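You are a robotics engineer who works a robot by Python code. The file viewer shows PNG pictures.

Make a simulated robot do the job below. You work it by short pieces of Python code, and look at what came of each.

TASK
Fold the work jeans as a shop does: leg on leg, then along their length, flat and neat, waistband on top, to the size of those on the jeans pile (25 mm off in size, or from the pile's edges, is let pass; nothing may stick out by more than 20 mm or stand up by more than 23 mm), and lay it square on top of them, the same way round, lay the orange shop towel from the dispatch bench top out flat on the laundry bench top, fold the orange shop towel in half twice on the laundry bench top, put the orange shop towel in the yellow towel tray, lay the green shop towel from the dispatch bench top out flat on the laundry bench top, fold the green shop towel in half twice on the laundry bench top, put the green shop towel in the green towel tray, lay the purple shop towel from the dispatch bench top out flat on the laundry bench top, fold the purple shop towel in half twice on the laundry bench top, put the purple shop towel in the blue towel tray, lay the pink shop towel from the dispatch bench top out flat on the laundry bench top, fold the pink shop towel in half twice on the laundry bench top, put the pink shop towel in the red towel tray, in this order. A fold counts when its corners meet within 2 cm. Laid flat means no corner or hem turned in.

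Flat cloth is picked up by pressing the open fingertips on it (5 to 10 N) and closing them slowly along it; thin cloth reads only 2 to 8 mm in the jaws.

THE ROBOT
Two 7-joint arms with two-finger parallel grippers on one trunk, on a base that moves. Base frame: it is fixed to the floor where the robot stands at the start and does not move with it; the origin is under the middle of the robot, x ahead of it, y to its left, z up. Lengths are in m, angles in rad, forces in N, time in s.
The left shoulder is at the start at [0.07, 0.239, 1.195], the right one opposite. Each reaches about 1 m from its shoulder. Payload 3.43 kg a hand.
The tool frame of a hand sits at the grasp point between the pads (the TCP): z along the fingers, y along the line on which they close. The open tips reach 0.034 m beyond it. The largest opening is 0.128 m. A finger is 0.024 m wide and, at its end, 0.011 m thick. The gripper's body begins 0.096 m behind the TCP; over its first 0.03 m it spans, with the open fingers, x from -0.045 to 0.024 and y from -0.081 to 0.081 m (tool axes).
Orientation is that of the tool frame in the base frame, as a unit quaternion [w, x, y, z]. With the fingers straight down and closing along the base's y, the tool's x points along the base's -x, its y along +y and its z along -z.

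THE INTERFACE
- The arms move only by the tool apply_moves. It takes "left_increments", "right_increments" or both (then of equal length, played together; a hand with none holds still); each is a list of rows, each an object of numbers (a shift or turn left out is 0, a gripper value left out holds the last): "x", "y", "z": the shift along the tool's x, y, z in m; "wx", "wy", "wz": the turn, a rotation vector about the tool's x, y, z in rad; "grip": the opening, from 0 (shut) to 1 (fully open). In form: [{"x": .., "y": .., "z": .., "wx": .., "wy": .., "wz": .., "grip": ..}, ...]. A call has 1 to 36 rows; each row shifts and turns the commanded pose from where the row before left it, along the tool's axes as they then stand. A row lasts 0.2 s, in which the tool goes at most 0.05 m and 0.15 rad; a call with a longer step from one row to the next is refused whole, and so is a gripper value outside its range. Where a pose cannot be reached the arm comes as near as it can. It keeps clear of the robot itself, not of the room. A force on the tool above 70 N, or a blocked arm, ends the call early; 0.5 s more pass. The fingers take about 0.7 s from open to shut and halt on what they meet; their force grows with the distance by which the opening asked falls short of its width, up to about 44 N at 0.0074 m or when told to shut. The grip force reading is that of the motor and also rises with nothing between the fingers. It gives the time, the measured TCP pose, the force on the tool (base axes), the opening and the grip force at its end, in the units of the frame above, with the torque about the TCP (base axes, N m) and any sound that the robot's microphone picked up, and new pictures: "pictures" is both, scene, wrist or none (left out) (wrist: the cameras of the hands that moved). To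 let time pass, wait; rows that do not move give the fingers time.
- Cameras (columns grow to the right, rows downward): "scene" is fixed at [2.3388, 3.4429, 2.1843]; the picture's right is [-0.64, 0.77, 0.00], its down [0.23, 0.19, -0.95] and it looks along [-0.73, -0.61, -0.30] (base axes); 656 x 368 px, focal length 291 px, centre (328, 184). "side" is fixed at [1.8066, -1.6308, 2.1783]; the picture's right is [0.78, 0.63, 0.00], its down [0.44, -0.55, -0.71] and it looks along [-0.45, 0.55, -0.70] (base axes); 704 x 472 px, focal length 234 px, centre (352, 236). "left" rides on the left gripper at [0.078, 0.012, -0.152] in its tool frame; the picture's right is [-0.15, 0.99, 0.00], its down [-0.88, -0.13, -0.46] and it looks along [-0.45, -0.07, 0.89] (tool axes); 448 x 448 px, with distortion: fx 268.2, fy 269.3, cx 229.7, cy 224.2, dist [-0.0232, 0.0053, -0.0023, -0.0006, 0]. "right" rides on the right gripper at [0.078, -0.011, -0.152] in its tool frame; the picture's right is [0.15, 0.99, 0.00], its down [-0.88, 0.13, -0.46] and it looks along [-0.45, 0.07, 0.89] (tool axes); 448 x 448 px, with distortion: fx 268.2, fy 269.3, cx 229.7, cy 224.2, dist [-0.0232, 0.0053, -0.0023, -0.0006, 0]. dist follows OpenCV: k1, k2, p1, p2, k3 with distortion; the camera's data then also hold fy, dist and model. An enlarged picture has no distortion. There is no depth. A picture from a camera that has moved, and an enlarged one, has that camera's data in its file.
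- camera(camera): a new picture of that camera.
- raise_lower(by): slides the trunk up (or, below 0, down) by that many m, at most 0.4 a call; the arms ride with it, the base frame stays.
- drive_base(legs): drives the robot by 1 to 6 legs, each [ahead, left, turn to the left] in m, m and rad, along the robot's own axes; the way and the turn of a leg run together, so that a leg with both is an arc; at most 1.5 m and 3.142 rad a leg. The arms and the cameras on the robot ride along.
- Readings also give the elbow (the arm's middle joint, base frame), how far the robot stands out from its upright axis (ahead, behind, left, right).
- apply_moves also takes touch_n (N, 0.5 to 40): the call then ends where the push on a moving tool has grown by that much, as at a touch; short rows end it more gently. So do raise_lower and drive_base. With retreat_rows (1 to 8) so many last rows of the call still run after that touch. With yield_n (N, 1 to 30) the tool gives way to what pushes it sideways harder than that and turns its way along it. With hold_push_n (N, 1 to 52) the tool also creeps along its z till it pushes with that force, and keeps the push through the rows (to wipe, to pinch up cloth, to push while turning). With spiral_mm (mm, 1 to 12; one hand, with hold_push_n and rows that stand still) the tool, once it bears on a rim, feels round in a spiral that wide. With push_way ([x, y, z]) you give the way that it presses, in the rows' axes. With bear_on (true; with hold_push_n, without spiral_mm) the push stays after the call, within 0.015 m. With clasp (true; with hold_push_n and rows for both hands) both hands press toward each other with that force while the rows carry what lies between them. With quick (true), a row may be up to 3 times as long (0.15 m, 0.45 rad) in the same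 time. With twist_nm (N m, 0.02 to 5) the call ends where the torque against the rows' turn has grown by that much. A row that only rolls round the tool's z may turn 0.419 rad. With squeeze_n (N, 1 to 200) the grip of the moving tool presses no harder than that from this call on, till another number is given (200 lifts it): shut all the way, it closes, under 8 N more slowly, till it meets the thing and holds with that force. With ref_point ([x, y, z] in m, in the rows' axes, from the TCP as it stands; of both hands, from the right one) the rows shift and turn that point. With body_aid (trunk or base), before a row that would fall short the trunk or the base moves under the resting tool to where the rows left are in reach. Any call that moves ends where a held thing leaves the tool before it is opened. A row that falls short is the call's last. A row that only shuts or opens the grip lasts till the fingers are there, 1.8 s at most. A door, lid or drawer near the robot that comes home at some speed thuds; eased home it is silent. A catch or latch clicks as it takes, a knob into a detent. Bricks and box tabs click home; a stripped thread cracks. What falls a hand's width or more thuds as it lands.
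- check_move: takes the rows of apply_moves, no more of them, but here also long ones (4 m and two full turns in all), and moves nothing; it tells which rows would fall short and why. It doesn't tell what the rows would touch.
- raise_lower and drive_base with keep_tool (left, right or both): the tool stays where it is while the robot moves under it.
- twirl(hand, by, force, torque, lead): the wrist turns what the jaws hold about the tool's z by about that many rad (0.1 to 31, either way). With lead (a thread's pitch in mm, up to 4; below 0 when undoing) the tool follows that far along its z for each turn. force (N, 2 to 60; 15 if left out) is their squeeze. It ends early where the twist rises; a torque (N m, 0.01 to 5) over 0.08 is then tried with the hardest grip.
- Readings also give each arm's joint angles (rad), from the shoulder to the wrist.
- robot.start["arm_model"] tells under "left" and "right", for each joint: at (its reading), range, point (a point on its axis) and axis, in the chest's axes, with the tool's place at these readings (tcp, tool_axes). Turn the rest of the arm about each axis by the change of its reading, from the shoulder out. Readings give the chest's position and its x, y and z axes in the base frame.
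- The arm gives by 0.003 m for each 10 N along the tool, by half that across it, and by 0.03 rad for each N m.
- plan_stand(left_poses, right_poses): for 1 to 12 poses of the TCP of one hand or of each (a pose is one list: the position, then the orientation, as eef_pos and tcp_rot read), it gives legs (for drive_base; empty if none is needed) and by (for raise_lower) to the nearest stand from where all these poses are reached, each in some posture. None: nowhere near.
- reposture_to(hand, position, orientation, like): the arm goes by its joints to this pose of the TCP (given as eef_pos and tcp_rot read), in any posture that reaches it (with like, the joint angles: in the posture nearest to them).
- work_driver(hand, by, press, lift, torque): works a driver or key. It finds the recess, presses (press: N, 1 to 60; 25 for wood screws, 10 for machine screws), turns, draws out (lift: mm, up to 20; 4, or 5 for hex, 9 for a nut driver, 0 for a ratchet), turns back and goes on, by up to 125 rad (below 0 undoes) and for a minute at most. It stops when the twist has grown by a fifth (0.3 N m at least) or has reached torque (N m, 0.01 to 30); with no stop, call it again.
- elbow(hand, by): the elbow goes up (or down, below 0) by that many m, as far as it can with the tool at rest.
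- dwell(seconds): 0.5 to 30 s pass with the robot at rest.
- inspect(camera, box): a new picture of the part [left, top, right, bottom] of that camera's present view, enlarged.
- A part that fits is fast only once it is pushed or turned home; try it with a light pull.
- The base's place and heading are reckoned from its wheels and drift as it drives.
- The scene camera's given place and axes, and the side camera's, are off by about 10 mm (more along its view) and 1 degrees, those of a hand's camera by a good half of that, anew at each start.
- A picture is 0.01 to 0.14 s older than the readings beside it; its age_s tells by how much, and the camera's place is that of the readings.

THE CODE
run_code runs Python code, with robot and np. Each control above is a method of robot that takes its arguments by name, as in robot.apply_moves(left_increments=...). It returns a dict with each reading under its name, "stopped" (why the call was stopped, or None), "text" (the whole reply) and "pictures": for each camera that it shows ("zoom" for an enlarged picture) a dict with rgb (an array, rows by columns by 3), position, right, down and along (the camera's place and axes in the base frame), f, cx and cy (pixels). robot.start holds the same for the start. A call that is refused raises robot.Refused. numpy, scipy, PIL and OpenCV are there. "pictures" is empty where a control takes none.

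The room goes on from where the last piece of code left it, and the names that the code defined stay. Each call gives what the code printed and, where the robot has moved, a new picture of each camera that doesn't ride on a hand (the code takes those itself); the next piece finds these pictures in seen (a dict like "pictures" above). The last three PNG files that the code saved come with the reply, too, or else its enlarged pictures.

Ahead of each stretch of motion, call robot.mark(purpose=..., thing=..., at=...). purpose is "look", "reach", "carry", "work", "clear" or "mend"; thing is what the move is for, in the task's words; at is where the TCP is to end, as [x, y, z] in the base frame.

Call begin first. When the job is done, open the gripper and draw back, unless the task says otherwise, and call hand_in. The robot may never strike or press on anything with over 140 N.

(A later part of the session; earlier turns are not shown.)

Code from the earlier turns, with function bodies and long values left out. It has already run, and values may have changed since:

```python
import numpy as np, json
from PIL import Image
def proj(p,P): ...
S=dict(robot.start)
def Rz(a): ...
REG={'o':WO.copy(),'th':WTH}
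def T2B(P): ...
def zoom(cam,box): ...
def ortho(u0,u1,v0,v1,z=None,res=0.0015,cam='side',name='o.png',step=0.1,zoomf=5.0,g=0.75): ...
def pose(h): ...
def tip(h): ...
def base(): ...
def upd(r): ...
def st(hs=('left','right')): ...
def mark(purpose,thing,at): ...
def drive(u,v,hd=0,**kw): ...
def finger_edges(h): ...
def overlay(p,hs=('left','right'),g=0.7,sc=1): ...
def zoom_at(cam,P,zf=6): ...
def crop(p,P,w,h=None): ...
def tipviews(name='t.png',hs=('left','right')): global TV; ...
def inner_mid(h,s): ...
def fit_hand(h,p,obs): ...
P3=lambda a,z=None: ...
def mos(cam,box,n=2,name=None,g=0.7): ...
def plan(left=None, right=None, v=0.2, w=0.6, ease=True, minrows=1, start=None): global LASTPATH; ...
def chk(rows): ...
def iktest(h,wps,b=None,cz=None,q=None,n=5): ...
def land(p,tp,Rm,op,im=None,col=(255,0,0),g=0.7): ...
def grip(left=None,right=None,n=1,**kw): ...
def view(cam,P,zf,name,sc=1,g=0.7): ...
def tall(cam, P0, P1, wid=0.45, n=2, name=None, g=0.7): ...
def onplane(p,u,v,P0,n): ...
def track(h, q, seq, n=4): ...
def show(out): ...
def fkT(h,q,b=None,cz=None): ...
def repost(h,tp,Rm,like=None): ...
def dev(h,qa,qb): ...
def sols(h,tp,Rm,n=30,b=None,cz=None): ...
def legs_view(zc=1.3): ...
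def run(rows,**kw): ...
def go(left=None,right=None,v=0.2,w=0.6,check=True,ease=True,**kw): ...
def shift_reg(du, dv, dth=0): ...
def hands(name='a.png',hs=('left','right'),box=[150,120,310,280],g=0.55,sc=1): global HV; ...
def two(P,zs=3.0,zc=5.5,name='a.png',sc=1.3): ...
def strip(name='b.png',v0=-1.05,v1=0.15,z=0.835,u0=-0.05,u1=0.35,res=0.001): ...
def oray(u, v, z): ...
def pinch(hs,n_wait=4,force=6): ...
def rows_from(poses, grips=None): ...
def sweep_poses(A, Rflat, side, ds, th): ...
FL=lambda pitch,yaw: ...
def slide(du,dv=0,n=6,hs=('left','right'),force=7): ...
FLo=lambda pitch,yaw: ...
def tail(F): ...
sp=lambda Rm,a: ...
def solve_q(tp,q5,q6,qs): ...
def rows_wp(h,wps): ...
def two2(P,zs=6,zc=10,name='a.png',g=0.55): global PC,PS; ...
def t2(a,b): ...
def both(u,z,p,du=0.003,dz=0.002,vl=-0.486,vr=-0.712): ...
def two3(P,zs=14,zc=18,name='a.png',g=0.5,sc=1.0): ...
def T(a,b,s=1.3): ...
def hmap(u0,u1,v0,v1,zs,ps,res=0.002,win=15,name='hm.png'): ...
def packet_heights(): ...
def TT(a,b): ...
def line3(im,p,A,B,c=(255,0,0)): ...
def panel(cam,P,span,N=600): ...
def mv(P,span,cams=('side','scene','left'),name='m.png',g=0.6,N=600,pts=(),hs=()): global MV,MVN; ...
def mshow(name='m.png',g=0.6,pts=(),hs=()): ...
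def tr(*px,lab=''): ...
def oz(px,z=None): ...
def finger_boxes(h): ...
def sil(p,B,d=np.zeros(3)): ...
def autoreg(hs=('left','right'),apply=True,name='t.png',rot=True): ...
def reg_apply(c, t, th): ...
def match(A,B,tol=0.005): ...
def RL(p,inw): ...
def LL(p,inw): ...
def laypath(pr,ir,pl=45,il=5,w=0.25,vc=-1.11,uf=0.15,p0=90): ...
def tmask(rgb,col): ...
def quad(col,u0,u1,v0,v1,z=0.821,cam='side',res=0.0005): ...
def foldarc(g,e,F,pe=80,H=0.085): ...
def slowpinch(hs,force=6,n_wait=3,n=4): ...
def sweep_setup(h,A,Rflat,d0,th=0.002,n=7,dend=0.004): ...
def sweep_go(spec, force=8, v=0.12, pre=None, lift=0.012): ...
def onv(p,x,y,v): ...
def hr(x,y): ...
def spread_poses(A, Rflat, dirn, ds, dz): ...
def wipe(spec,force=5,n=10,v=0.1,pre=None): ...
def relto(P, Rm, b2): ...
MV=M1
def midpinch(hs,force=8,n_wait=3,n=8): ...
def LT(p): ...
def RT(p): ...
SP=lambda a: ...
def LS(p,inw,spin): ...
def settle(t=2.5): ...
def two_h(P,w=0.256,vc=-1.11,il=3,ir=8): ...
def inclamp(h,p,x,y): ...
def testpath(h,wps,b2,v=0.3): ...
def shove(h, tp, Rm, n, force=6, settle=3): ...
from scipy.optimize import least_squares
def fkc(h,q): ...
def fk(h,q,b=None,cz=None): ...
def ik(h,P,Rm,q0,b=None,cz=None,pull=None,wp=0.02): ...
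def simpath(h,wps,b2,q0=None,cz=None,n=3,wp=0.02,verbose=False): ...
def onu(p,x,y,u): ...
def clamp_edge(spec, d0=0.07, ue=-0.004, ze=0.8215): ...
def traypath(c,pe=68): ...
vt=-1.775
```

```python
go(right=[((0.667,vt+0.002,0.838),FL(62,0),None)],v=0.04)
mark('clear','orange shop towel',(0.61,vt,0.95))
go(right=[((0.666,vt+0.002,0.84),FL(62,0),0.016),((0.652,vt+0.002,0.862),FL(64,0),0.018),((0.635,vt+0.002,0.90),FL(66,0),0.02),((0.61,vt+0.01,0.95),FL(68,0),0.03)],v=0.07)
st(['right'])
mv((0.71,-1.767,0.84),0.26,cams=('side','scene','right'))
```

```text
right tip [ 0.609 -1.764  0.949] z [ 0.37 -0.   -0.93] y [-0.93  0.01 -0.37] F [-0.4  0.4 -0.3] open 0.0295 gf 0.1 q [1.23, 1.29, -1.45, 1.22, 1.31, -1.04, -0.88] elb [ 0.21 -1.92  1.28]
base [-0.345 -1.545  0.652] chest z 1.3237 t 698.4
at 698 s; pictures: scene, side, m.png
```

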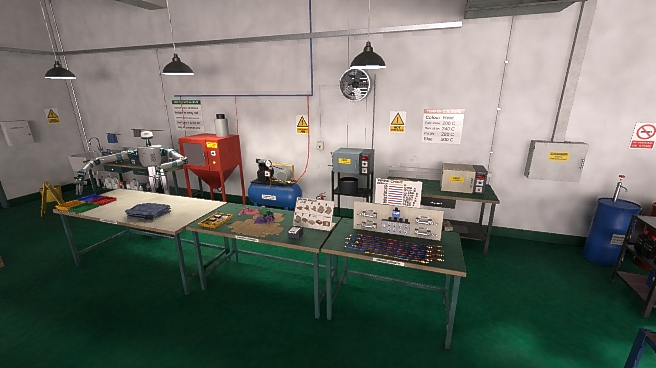

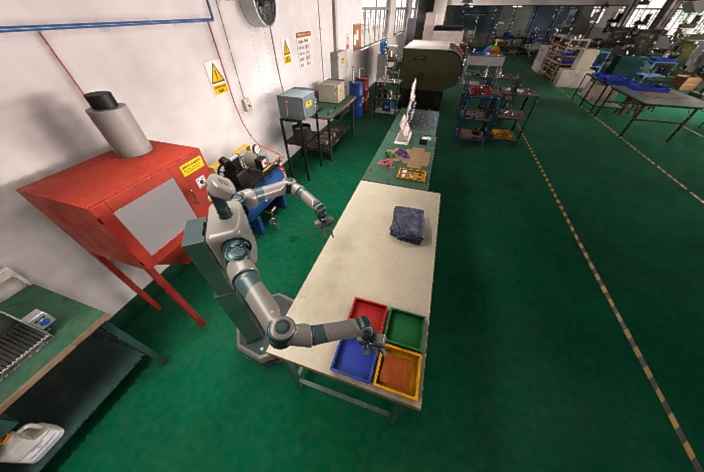

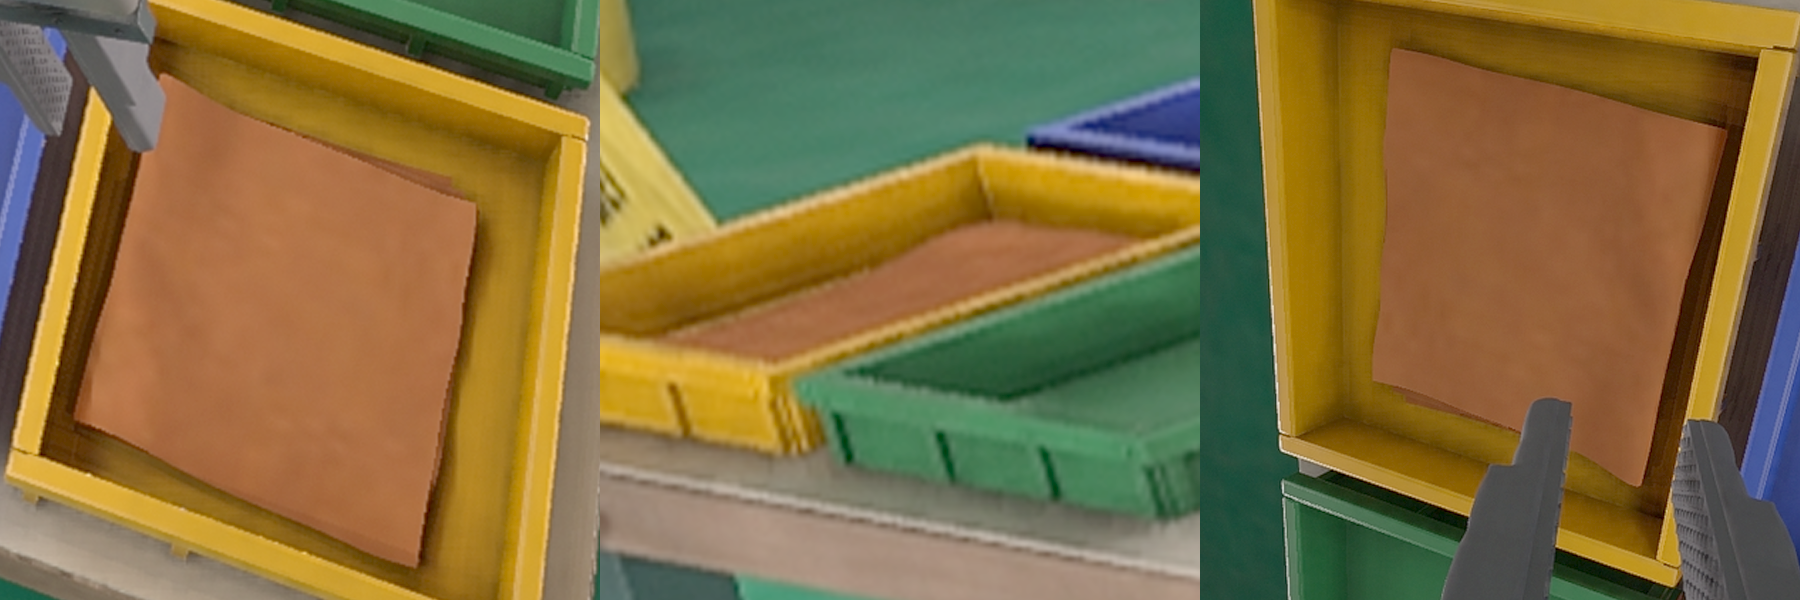

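```python
mv((0.772,-1.70,0.828),0.06,cams=('side','right'),N=800,g=0.5)
```

```text
at 698 s; pictures: m.png
```

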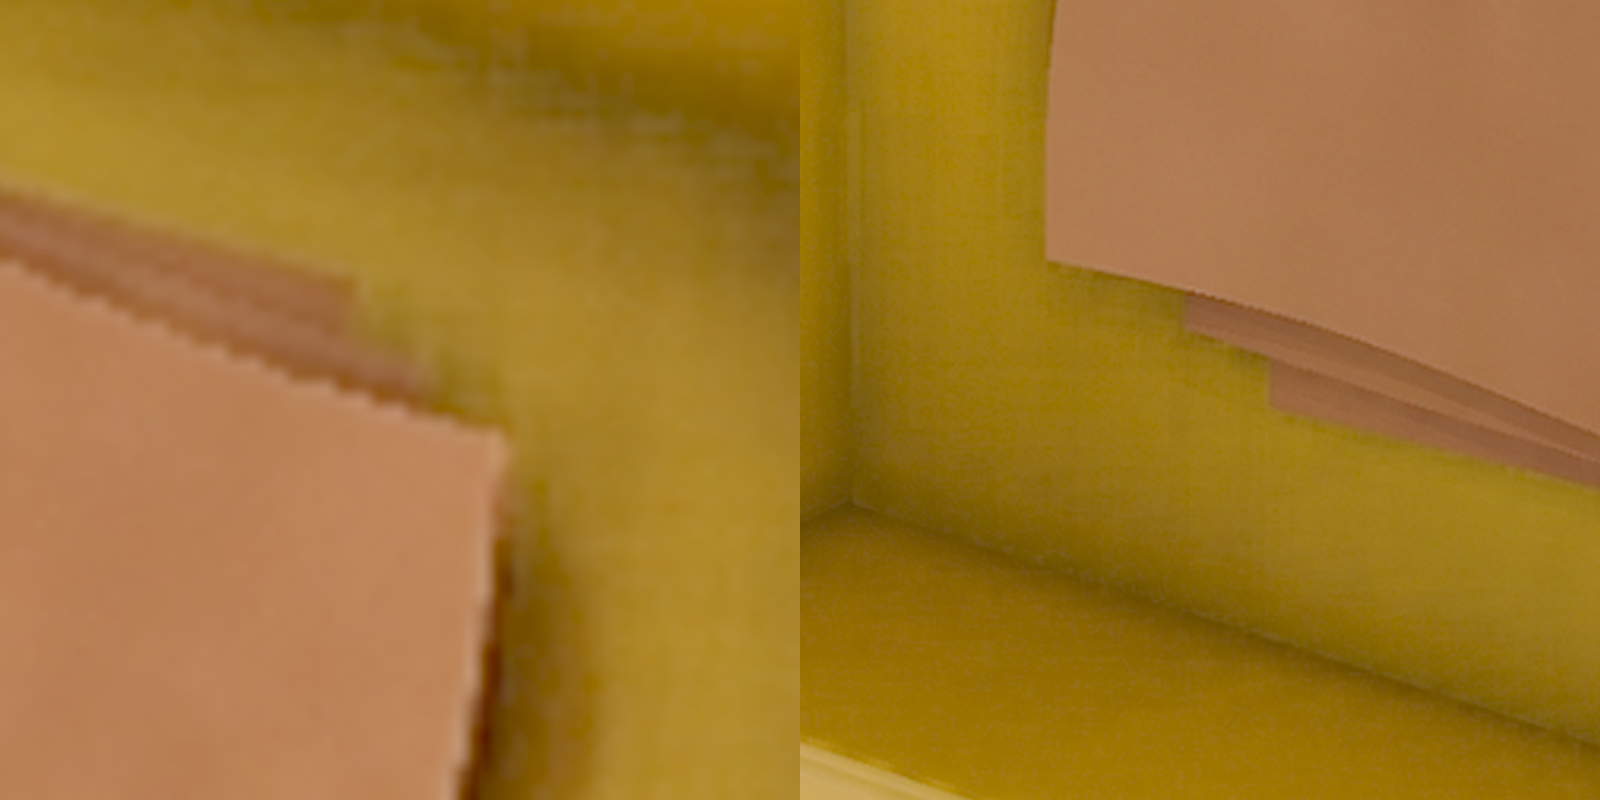

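```python
c1=tr((356,278),(1270,406),lab='bottom'); c2=tr((430,378),(1183,328),lab='mid'); c4=tr((508,432),(1047,260),lab='top')
print(np.round(c4-c1,4),np.linalg.norm(c4-c1),np.linalg.norm((c4-c1)[:2]))
for a,b in (((356,278),(508,432)),((1270,406),(1047,260))):
    for dz in (0.004,0.008,0.012): print(dz,np.round(oz(b,0.825+dz)-oz(a,0.825),4))
```

```text
bottom [ 0.769 -1.695  0.824] [0.0039, 0.0039]
mid [ 0.774 -1.701  0.827] [0.0035, 0.0035]
top [ 0.779 -1.707  0.837] [0.004, 0.004]
[ 0.0105 -0.0122  0.0128] 0.020551458049641355 0.016084159002575746
0.004 [ 0.0118 -0.0088  0.004 ]
0.008 [ 0.0113 -0.0103  0.008 ]
0.012 [ 0.0108 -0.0118  0.012 ]
0.004 [ 0.0171 -0.0082  0.004 ]
0.008 [ 0.014 -0.01   0.008]
0.012 [ 0.0109 -0.0118  0.012 ]
at 698 s; pictures: none, as the robot has not moved
```

```python
def regshift(du,dv): REG['o']=REG['o']-Rz(REG['th'])@np.array([du,dv,0.])
regshift(0,0.007)
a=ortho(0.60,0.82,-1.88,-1.66,z=0.827,res=0.0003,step=0.02,name=None,g=0.55)
b=ortho(0.60,0.82,-1.88,-1.66,z=0.827,res=0.0003,step=0.02,name=None,g=0.55,cam=zoom('right',[60,10,380,330]))
Image.fromarray(np.hstack([a,b])).save('o.png')
```

```text
at 698 s; pictures: o.png
```

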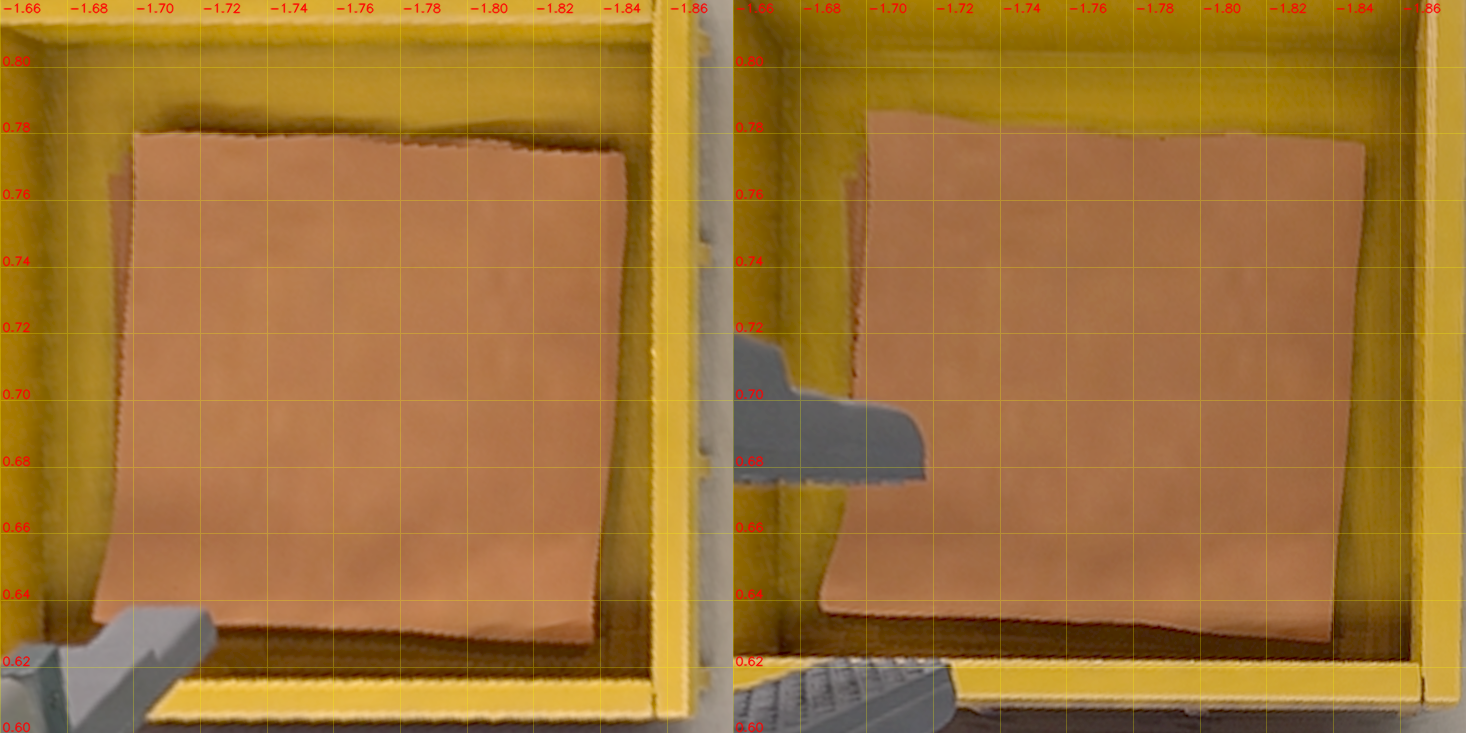

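```python
mark('work','orange shop towel',(0.779,-1.716,0.836))
drive(-0.305,-1.60,45)
st(['right'])
Pp=np.array([0.7795,-1.7165,0.8365])
go(right=[((0.74,-1.71,0.90),FL(54,0),0.0),(Pp+[0,0,0.022],FL(50,0),0.0)],v=0.15)
mv((0.772,-1.71,0.835),0.10,cams=('side','right'),N=700,g=0.5,hs=('right',),pts=[(0.779,-1.707,0.837),(0.769,-1.695,0.824)])
```

```text
right tip [ 0.669 -1.688  0.949] z [ 0.37  0.05 -0.93] y [-0.92 -0.12 -0.37] F [0.3 0.5 0.7] open 0.0295 gf 0.1 q [1.23, 1.29, -1.45, 1.22, 1.31, -1.04, -0.88] elb [ 0.3  -1.9   1.28]
base [-0.309 -1.6    0.797] chest z 1.3244 t 700.3
at 702 s; pictures: scene, side, m.png
```

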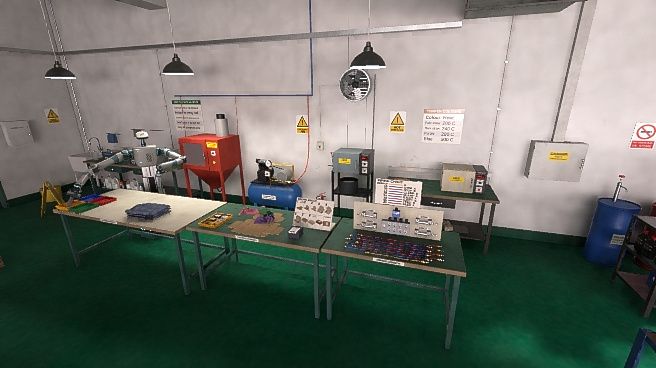

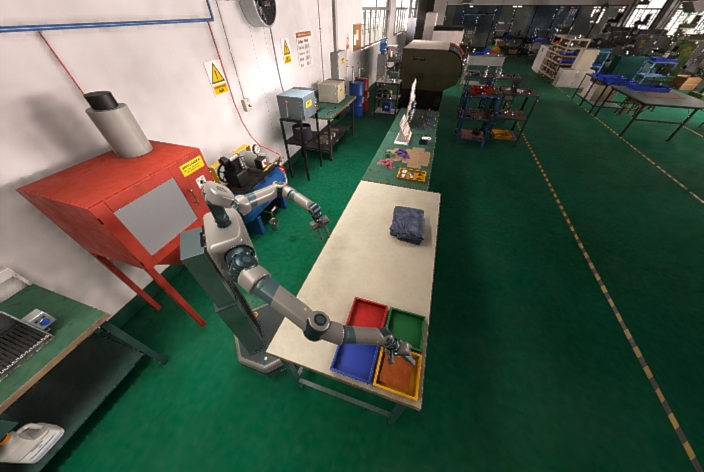

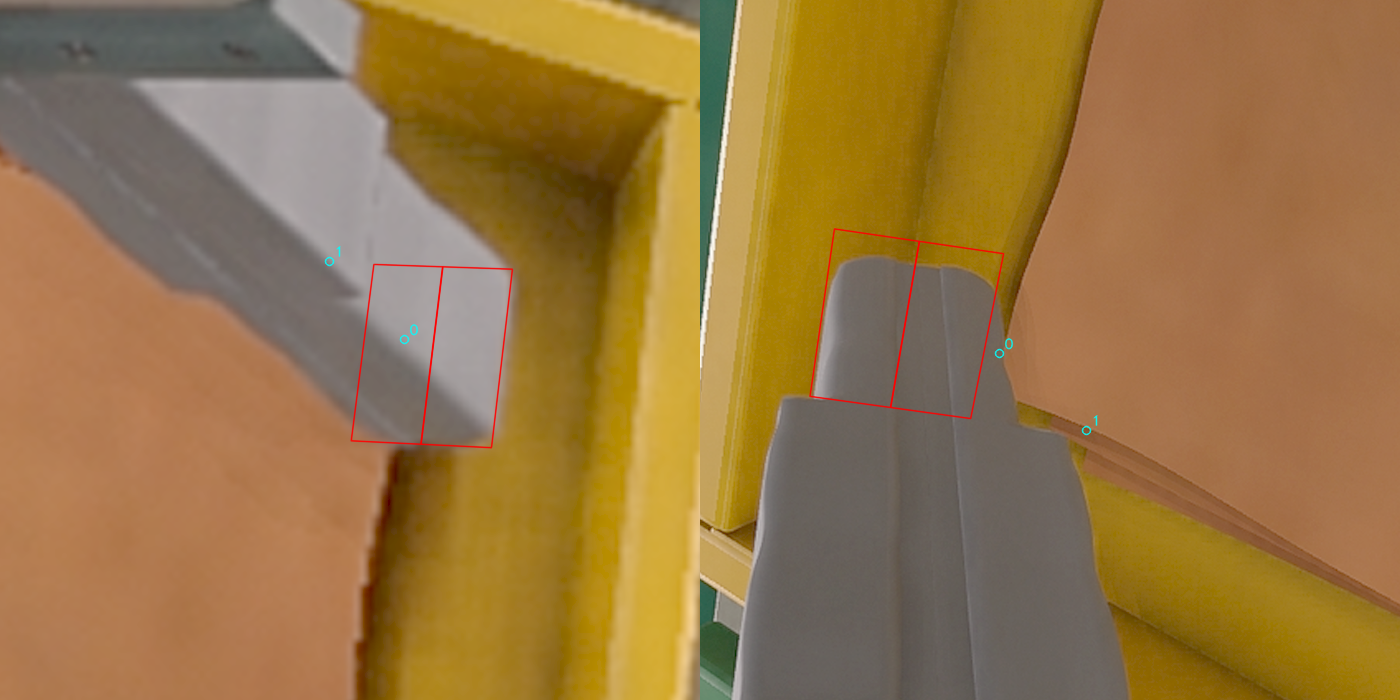

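```python
b1=oz((1085,472),0.824); print(np.round(b1,4))
Pp=b1+[0.0105,-0.021,0.014]
go(right=[(Pp+[0,0,0.003],FL(50,0),0.0)],v=0.05)
dn=pose('right')[1].T@np.array([0,0,-1.])
run({'right':[dict()]*5},hold_push_n=6,push_way=[float(x) for x in dn]); st(['right'])
mark('clear','orange shop towel',(0.66,-1.72,0.93))
go(right=[(Pp+[-0.003,0,0.025],FL(50,0),0.0),((0.72,-1.735,0.905),FL(56,0),0.02),((0.67,-1.745,0.935),FL(62,0),0.04)],v=0.12)
mv((0.772,-1.70,0.828),0.06,cams=('side','right'),N=800,g=0.5)
```

```text
[ 0.7677 -1.6884  0.824 ]
right tip [ 0.779 -1.712  0.836] z [ 0.65 -0.   -0.76] y [-0.76 -0.   -0.65] F [-1.6 -0.2  6.4] open 0.0 gf 30.1 q [1.0, 1.01, -1.44, 0.67, 1.13, -0.52, -0.77] elb [ 0.31 -1.8   1.19]
base [-0.309 -1.6    0.797] chest z 1.3235 t 704.5
at 707 s; pictures: scene, side, m.png
```

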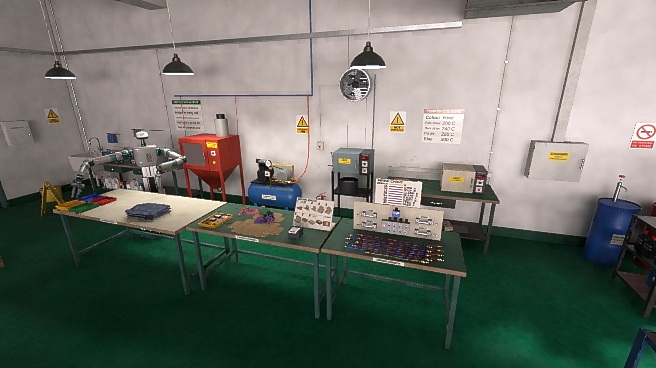

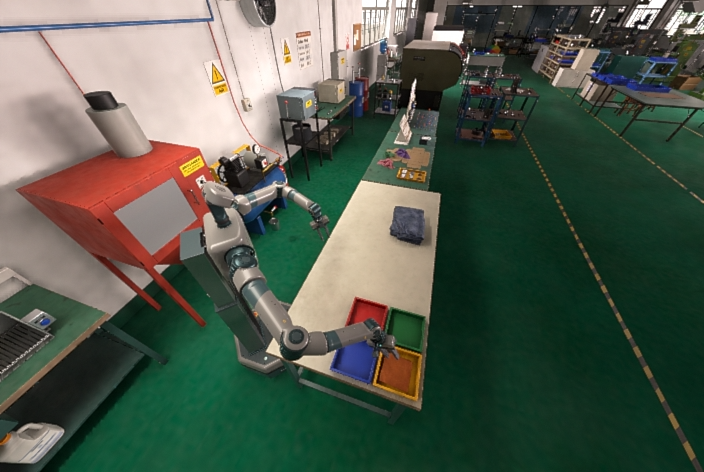

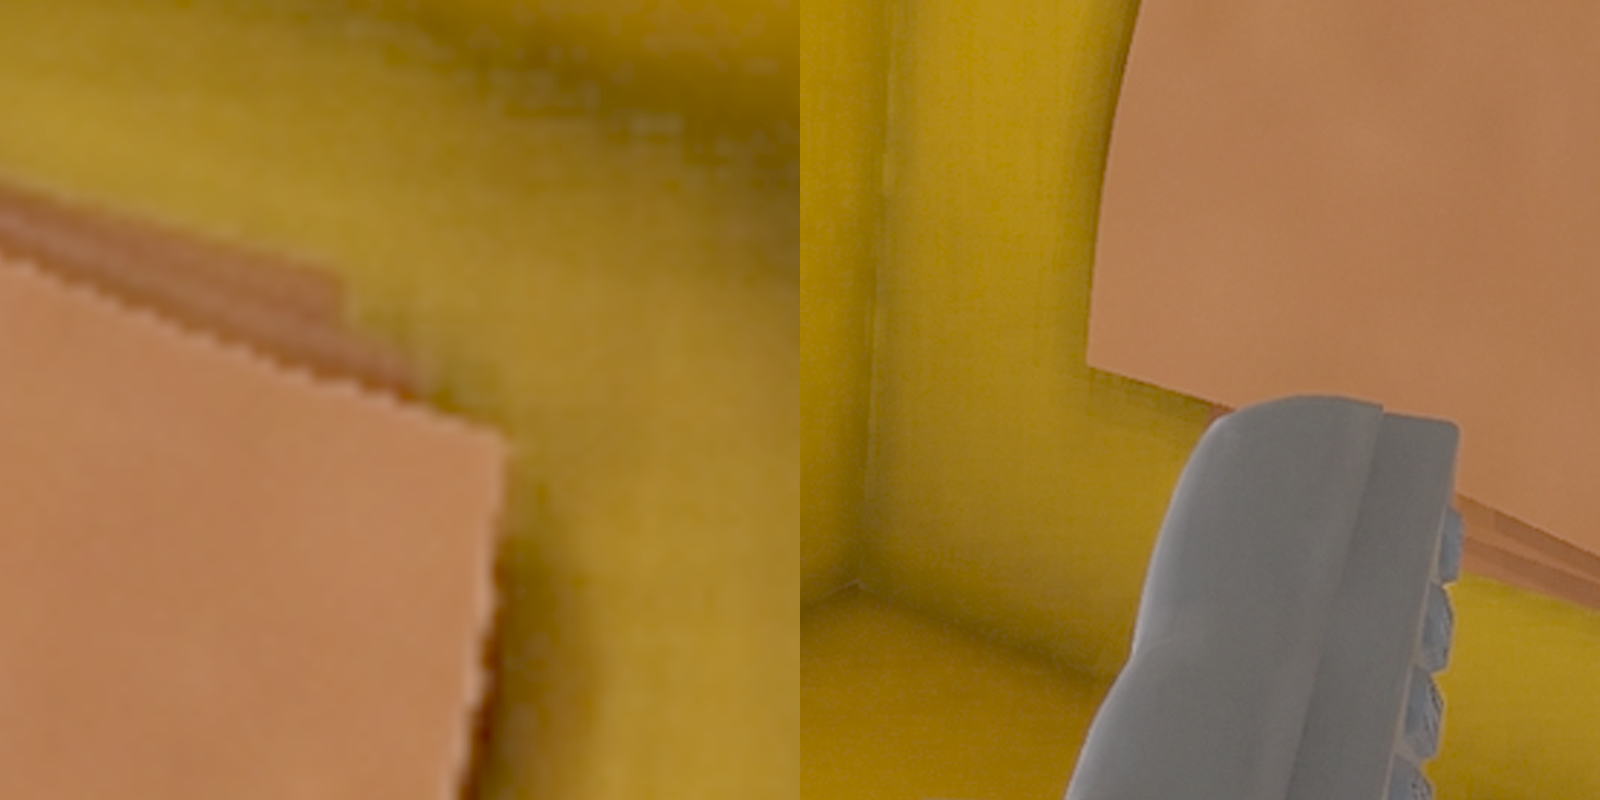

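```python
c4=tr((508,438),(1087,366),lab='top'); c1=oz((345,274),0.824); print(np.round(c1,4),np.round(c4-c1,4),np.linalg.norm(c4-c1),np.linalg.norm((c4-c1)[:2]))
tr((420,378),(1208,403),lab='mid edge?')
print(np.round(oz((858,582),0.823),4))
mv((0.772,-1.71,0.83),0.12,cams=('side','scene','right'),N=600,g=0.5)
```

```text
top [ 0.78  -1.702  0.832] [0.0001, 0.0001]
[ 0.7674 -1.6909  0.824 ] [ 0.0122 -0.0106  0.008 ] 0.018029087769370167 0.016178446221849118
mid edge? [ 0.774 -1.697  0.824] [0.0008, 0.0008]
[ 0.8062 -1.6728  0.823 ]
at 707 s; pictures: m.png
```

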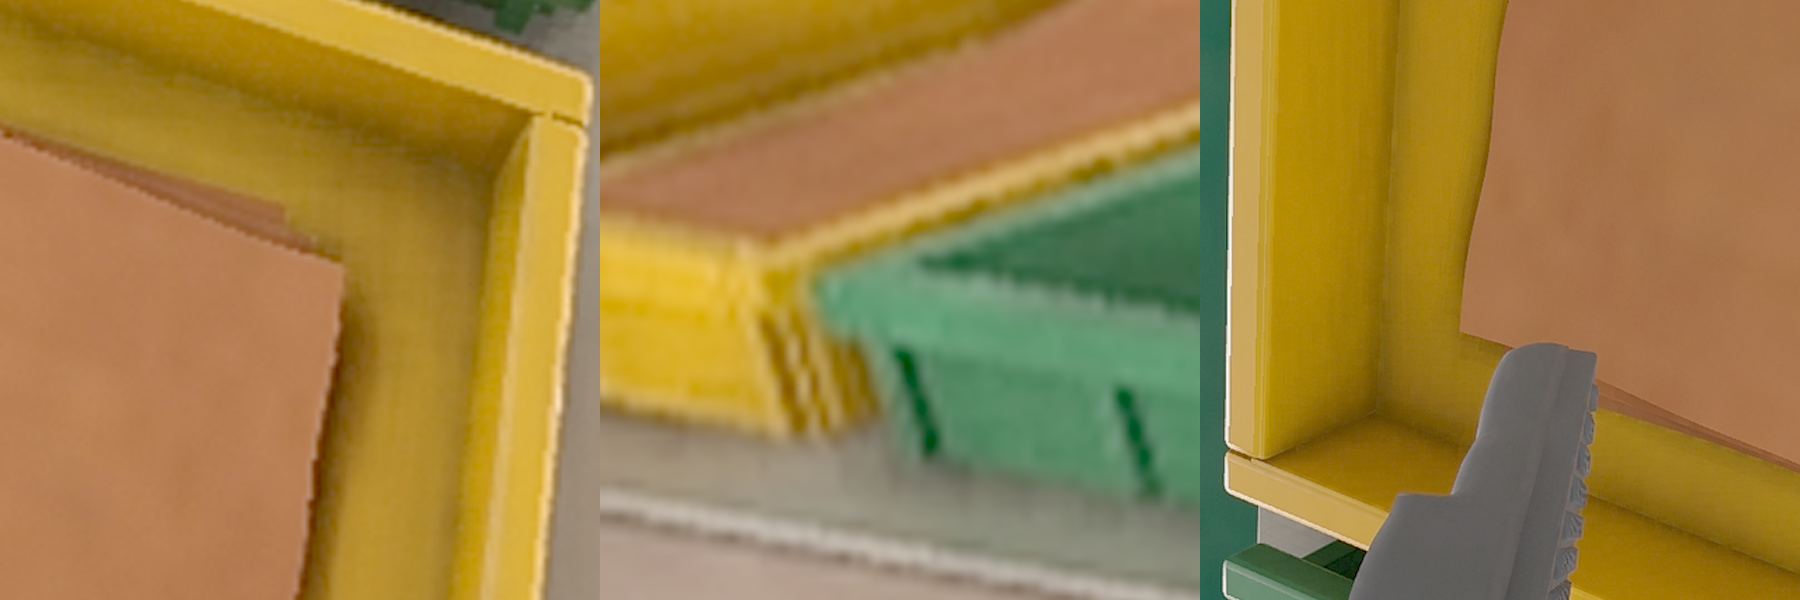

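```python
mv((0.2,0.68,0.85),0.42,cams=('side','scene'),N=850,g=0.55)
ortho(0.0,0.6,0.25,1.0,z=0.83,res=0.0008,step=0.05)
```

```text
at 707 s; pictures: m.png, o.png
```

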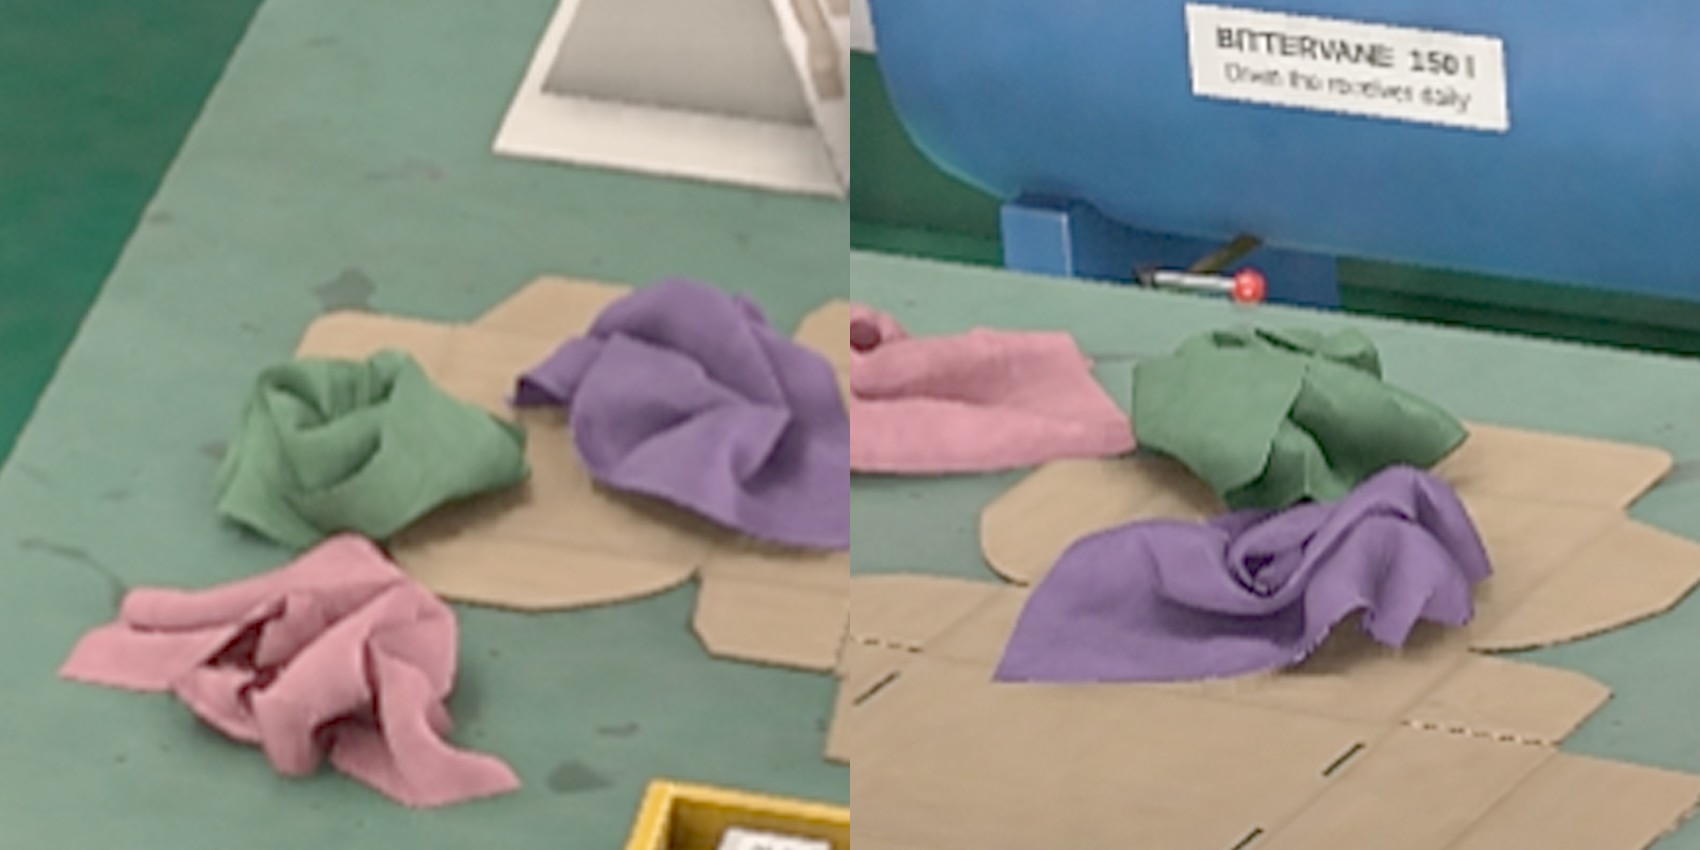

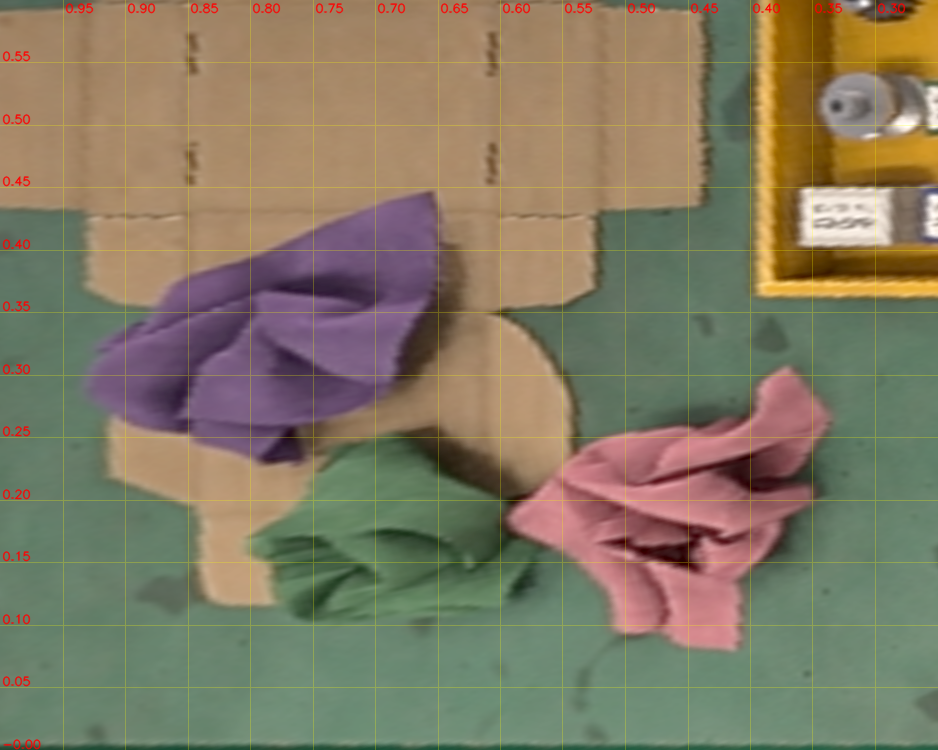

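```python
def drives(wps,**kw):
    b=base(); legs=[]
    for u,v_,hd in wps:
        th=np.radians(hd)-b[2]; d=(Rz(-b[2])@np.array([u-b[0],v_-b[1],0]))[:2]
        if abs(th)>1e-4:
            V=np.array([[np.sin(th),-(1-np.cos(th))],[1-np.cos(th),np.sin(th)]])/th; d=np.linalg.solve(V,d)
        legs.append([float(d[0]),float(d[1]),float(th)]); b=np.array([u,v_,np.radians(hd)])
    return upd(robot.drive_base(legs=legs,**kw))
b2=(-0.38,0.57,0)
mark('reach','green shop towel',(0.17,0.70,0.98))
L=relto((0.165,0.73,1.0),LL(80,0),b2); R1=relto((0.17,0.47,1.0),RL(80,12),b2)
print(np.round(L[0],2),np.round(R1[0],2))
go(left=[(tip('left')+[0,0,0.03],None,0.045),L+(0.05,)],right=[((0.52,-1.62,1.01),FL(72,18),0.04),R1+(0.04,)],v=0.25,w=0.7)
drives([(-0.39,-0.55,0),b2])
st()
tipviews()
```

```text
[-0.04 -1.1   1.  ] [ 0.15 -1.28  1.  ]
left tip [0.209 0.772 1.   ] z [ 0.17 -0.01 -0.98] y [ 0.98 -0.03  0.17] F [-0.3  0.2  0.9] open 0.0502 gf 0.0 q [1.45, 0.71, -1.59, 2.14, 1.26, -1.51, -0.12] elb [0.09 1.1  1.28]
right tip [0.202 0.508 1.001] z [ 0.17  0.2  -0.96] y [-0.99  0.02 -0.17] F [-0.4  1.4 -1.1] open 0.04 gf 0.0 q [1.28, 0.68, -1.38, 2.12, 1.24, -1.45, -0.18] elb [0.06 0.13 1.23]
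base [-0.336  0.623 -0.025] chest z 1.3246 t 722.1
at 722 s; pictures: scene, side, t.png
```

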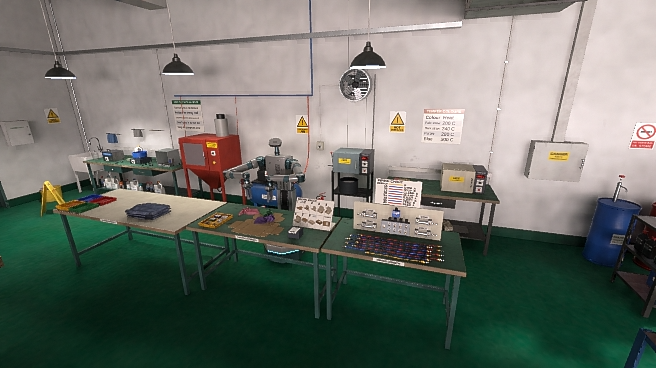

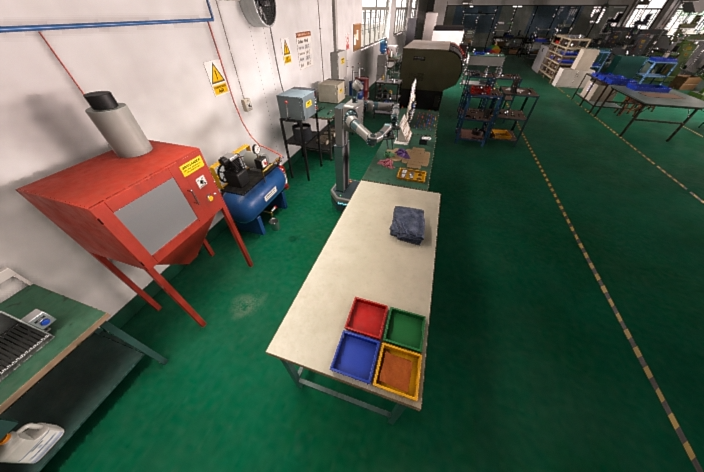

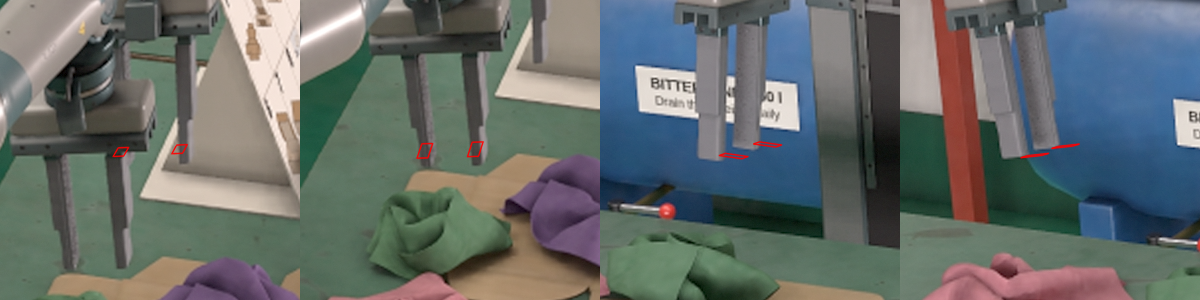

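```python
def ftip(h,far):
    p,Rm=pose(h); y=Rm[:,1]*np.sign(Rm[0,1])*(1 if far else -1); return tip(h)+y*(S[h+'_opening']/2+0.0055)
def regfit(obs,rot=True):
    # obs: (panel dict, model point, pixel)
    b=base(); c=np.array([b[0],b[1],0])
    def f(x):
        return np.concatenate([proj(p,Rz(x[2])@(X-c)+c+[x[0],x[1],0])-np.array(px) for p,X,px in obs]+[[x[2]*(100 if rot else 1e5)]])
    s=least_squares(f,[0,0,0]); x=s.x; print('reg',np.round(x,4),'res',np.round(s.fun,1))
    # new bench coordinates P' = R(P-c)+c+t
    Bc=T2B(c); REG['th']=REG['th']-x[2]; REG['o']=Bc-Rz(REG['th'])@(c+[x[0],x[1],0])
regfit([(TV['side','left'],ftip('left',1),(186,162)),(TV['side','right'],ftip('right',0),(128,166)),(TV['side','right'],ftip('right',1),(179,163)),
        (TV['scene','left'],ftip('left',1),(112,157)),(TV['scene','left'],ftip('left',0),(146,147)),(TV['scene','right'],ftip('right',1),(114,157)),(TV['scene','right'],ftip('right',0),(146,147))])
st()
mv((0.17,0.68,0.85),0.26,cams=('left','right'),N=850,g=0.55)
mv((0.17,0.68,0.85),0.26,cams=('side','scene'),N=600,g=0.55,name='a.png')
```

```text
reg [ 0.0081 -0.016  -0.0065] res [-1.  -4.4  0.3 -6.3 -0.  -4.7 -2.   0.2 -1.2 -1.4 -1.2 -1.  -1.9 -0.2
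 -0.6]
left tip [0.218 0.753 1.   ] z [ 0.17 -0.01 -0.98] y [ 0.98 -0.03  0.17] F [-0.3  0.2  0.9] open 0.0502 gf 0.0 q [1.45, 0.71, -1.59, 2.14, 1.26, -1.51, -0.12] elb [0.1  1.08 1.28]
right tip [0.209 0.489 1.001] z [ 0.17  0.2  -0.96] y [-0.99  0.02 -0.17] F [-0.4  1.4 -1.1] open 0.04 gf 0.0 q [1.28, 0.68, -1.38, 2.12, 1.24, -1.45, -0.18] elb [0.06 0.11 1.23]
base [-0.328  0.607 -0.032] chest z 1.3246 t 722.1
at 722 s; pictures: m.png, a.png
```

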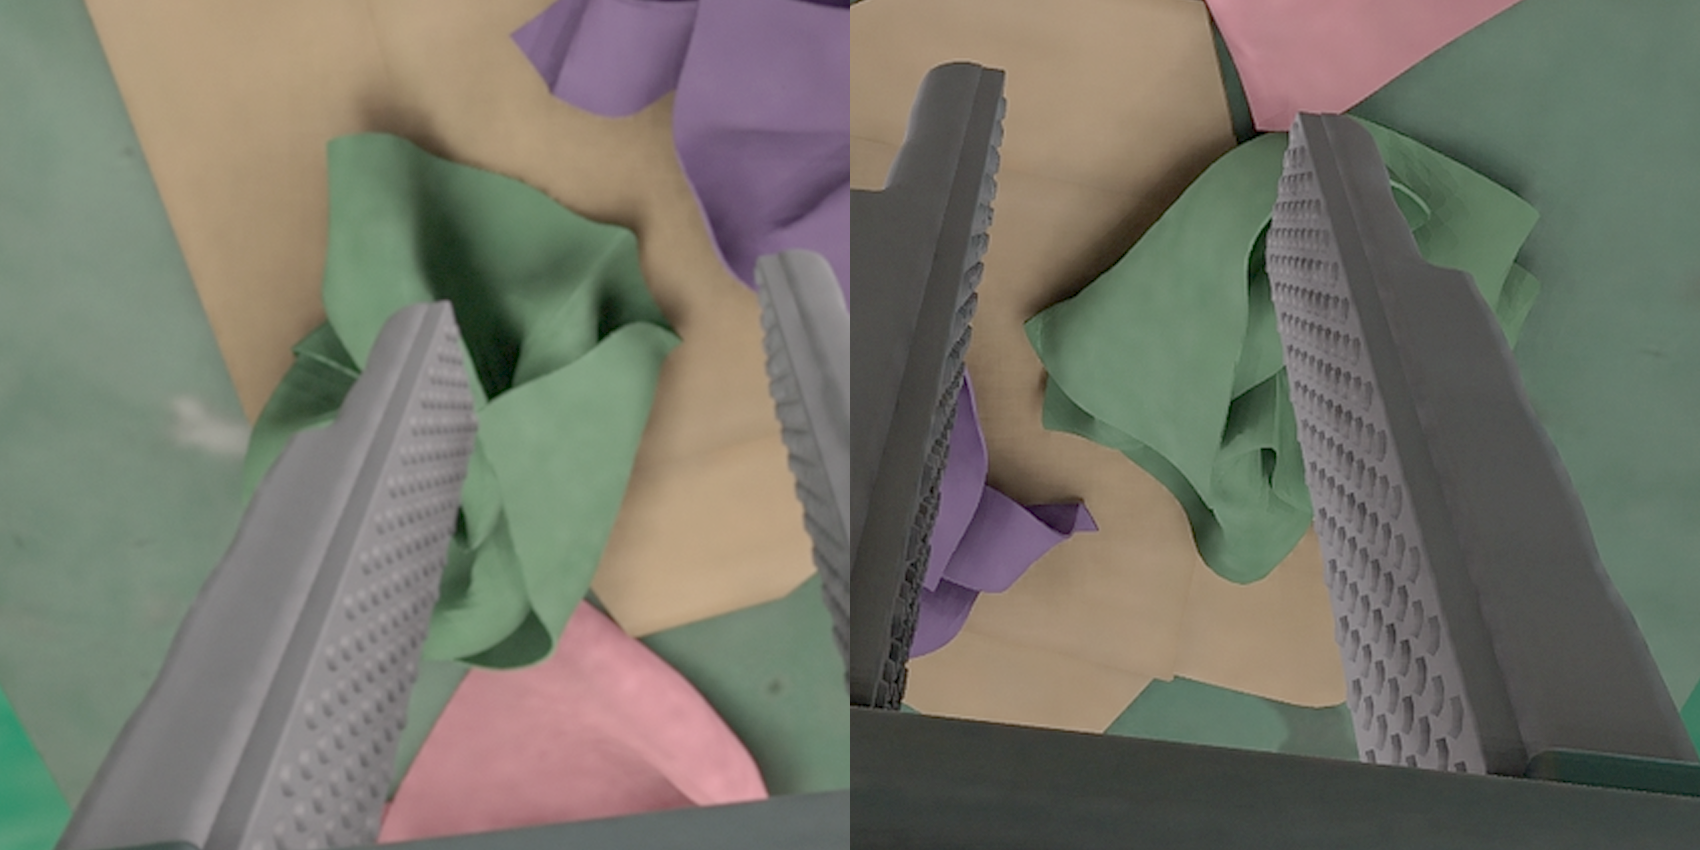

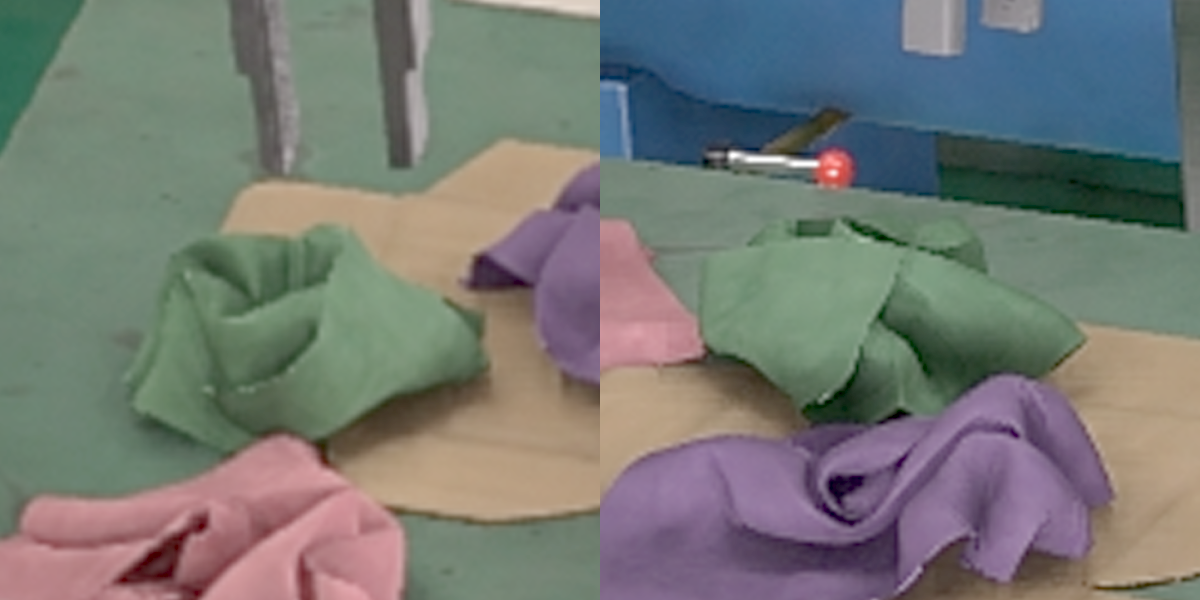

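```python
mv((0.18,0.675,0.865),0.13,cams=('left','right'),N=850,g=0.5)
MV2=list(MV)
mv((0.18,0.675,0.865),0.16,cams=('side','scene'),N=700,g=0.5,name='a.png'); MV3=list(MV)
MV=MV2; MVN=850
```

```text
at 722 s; pictures: m.png, a.png
```

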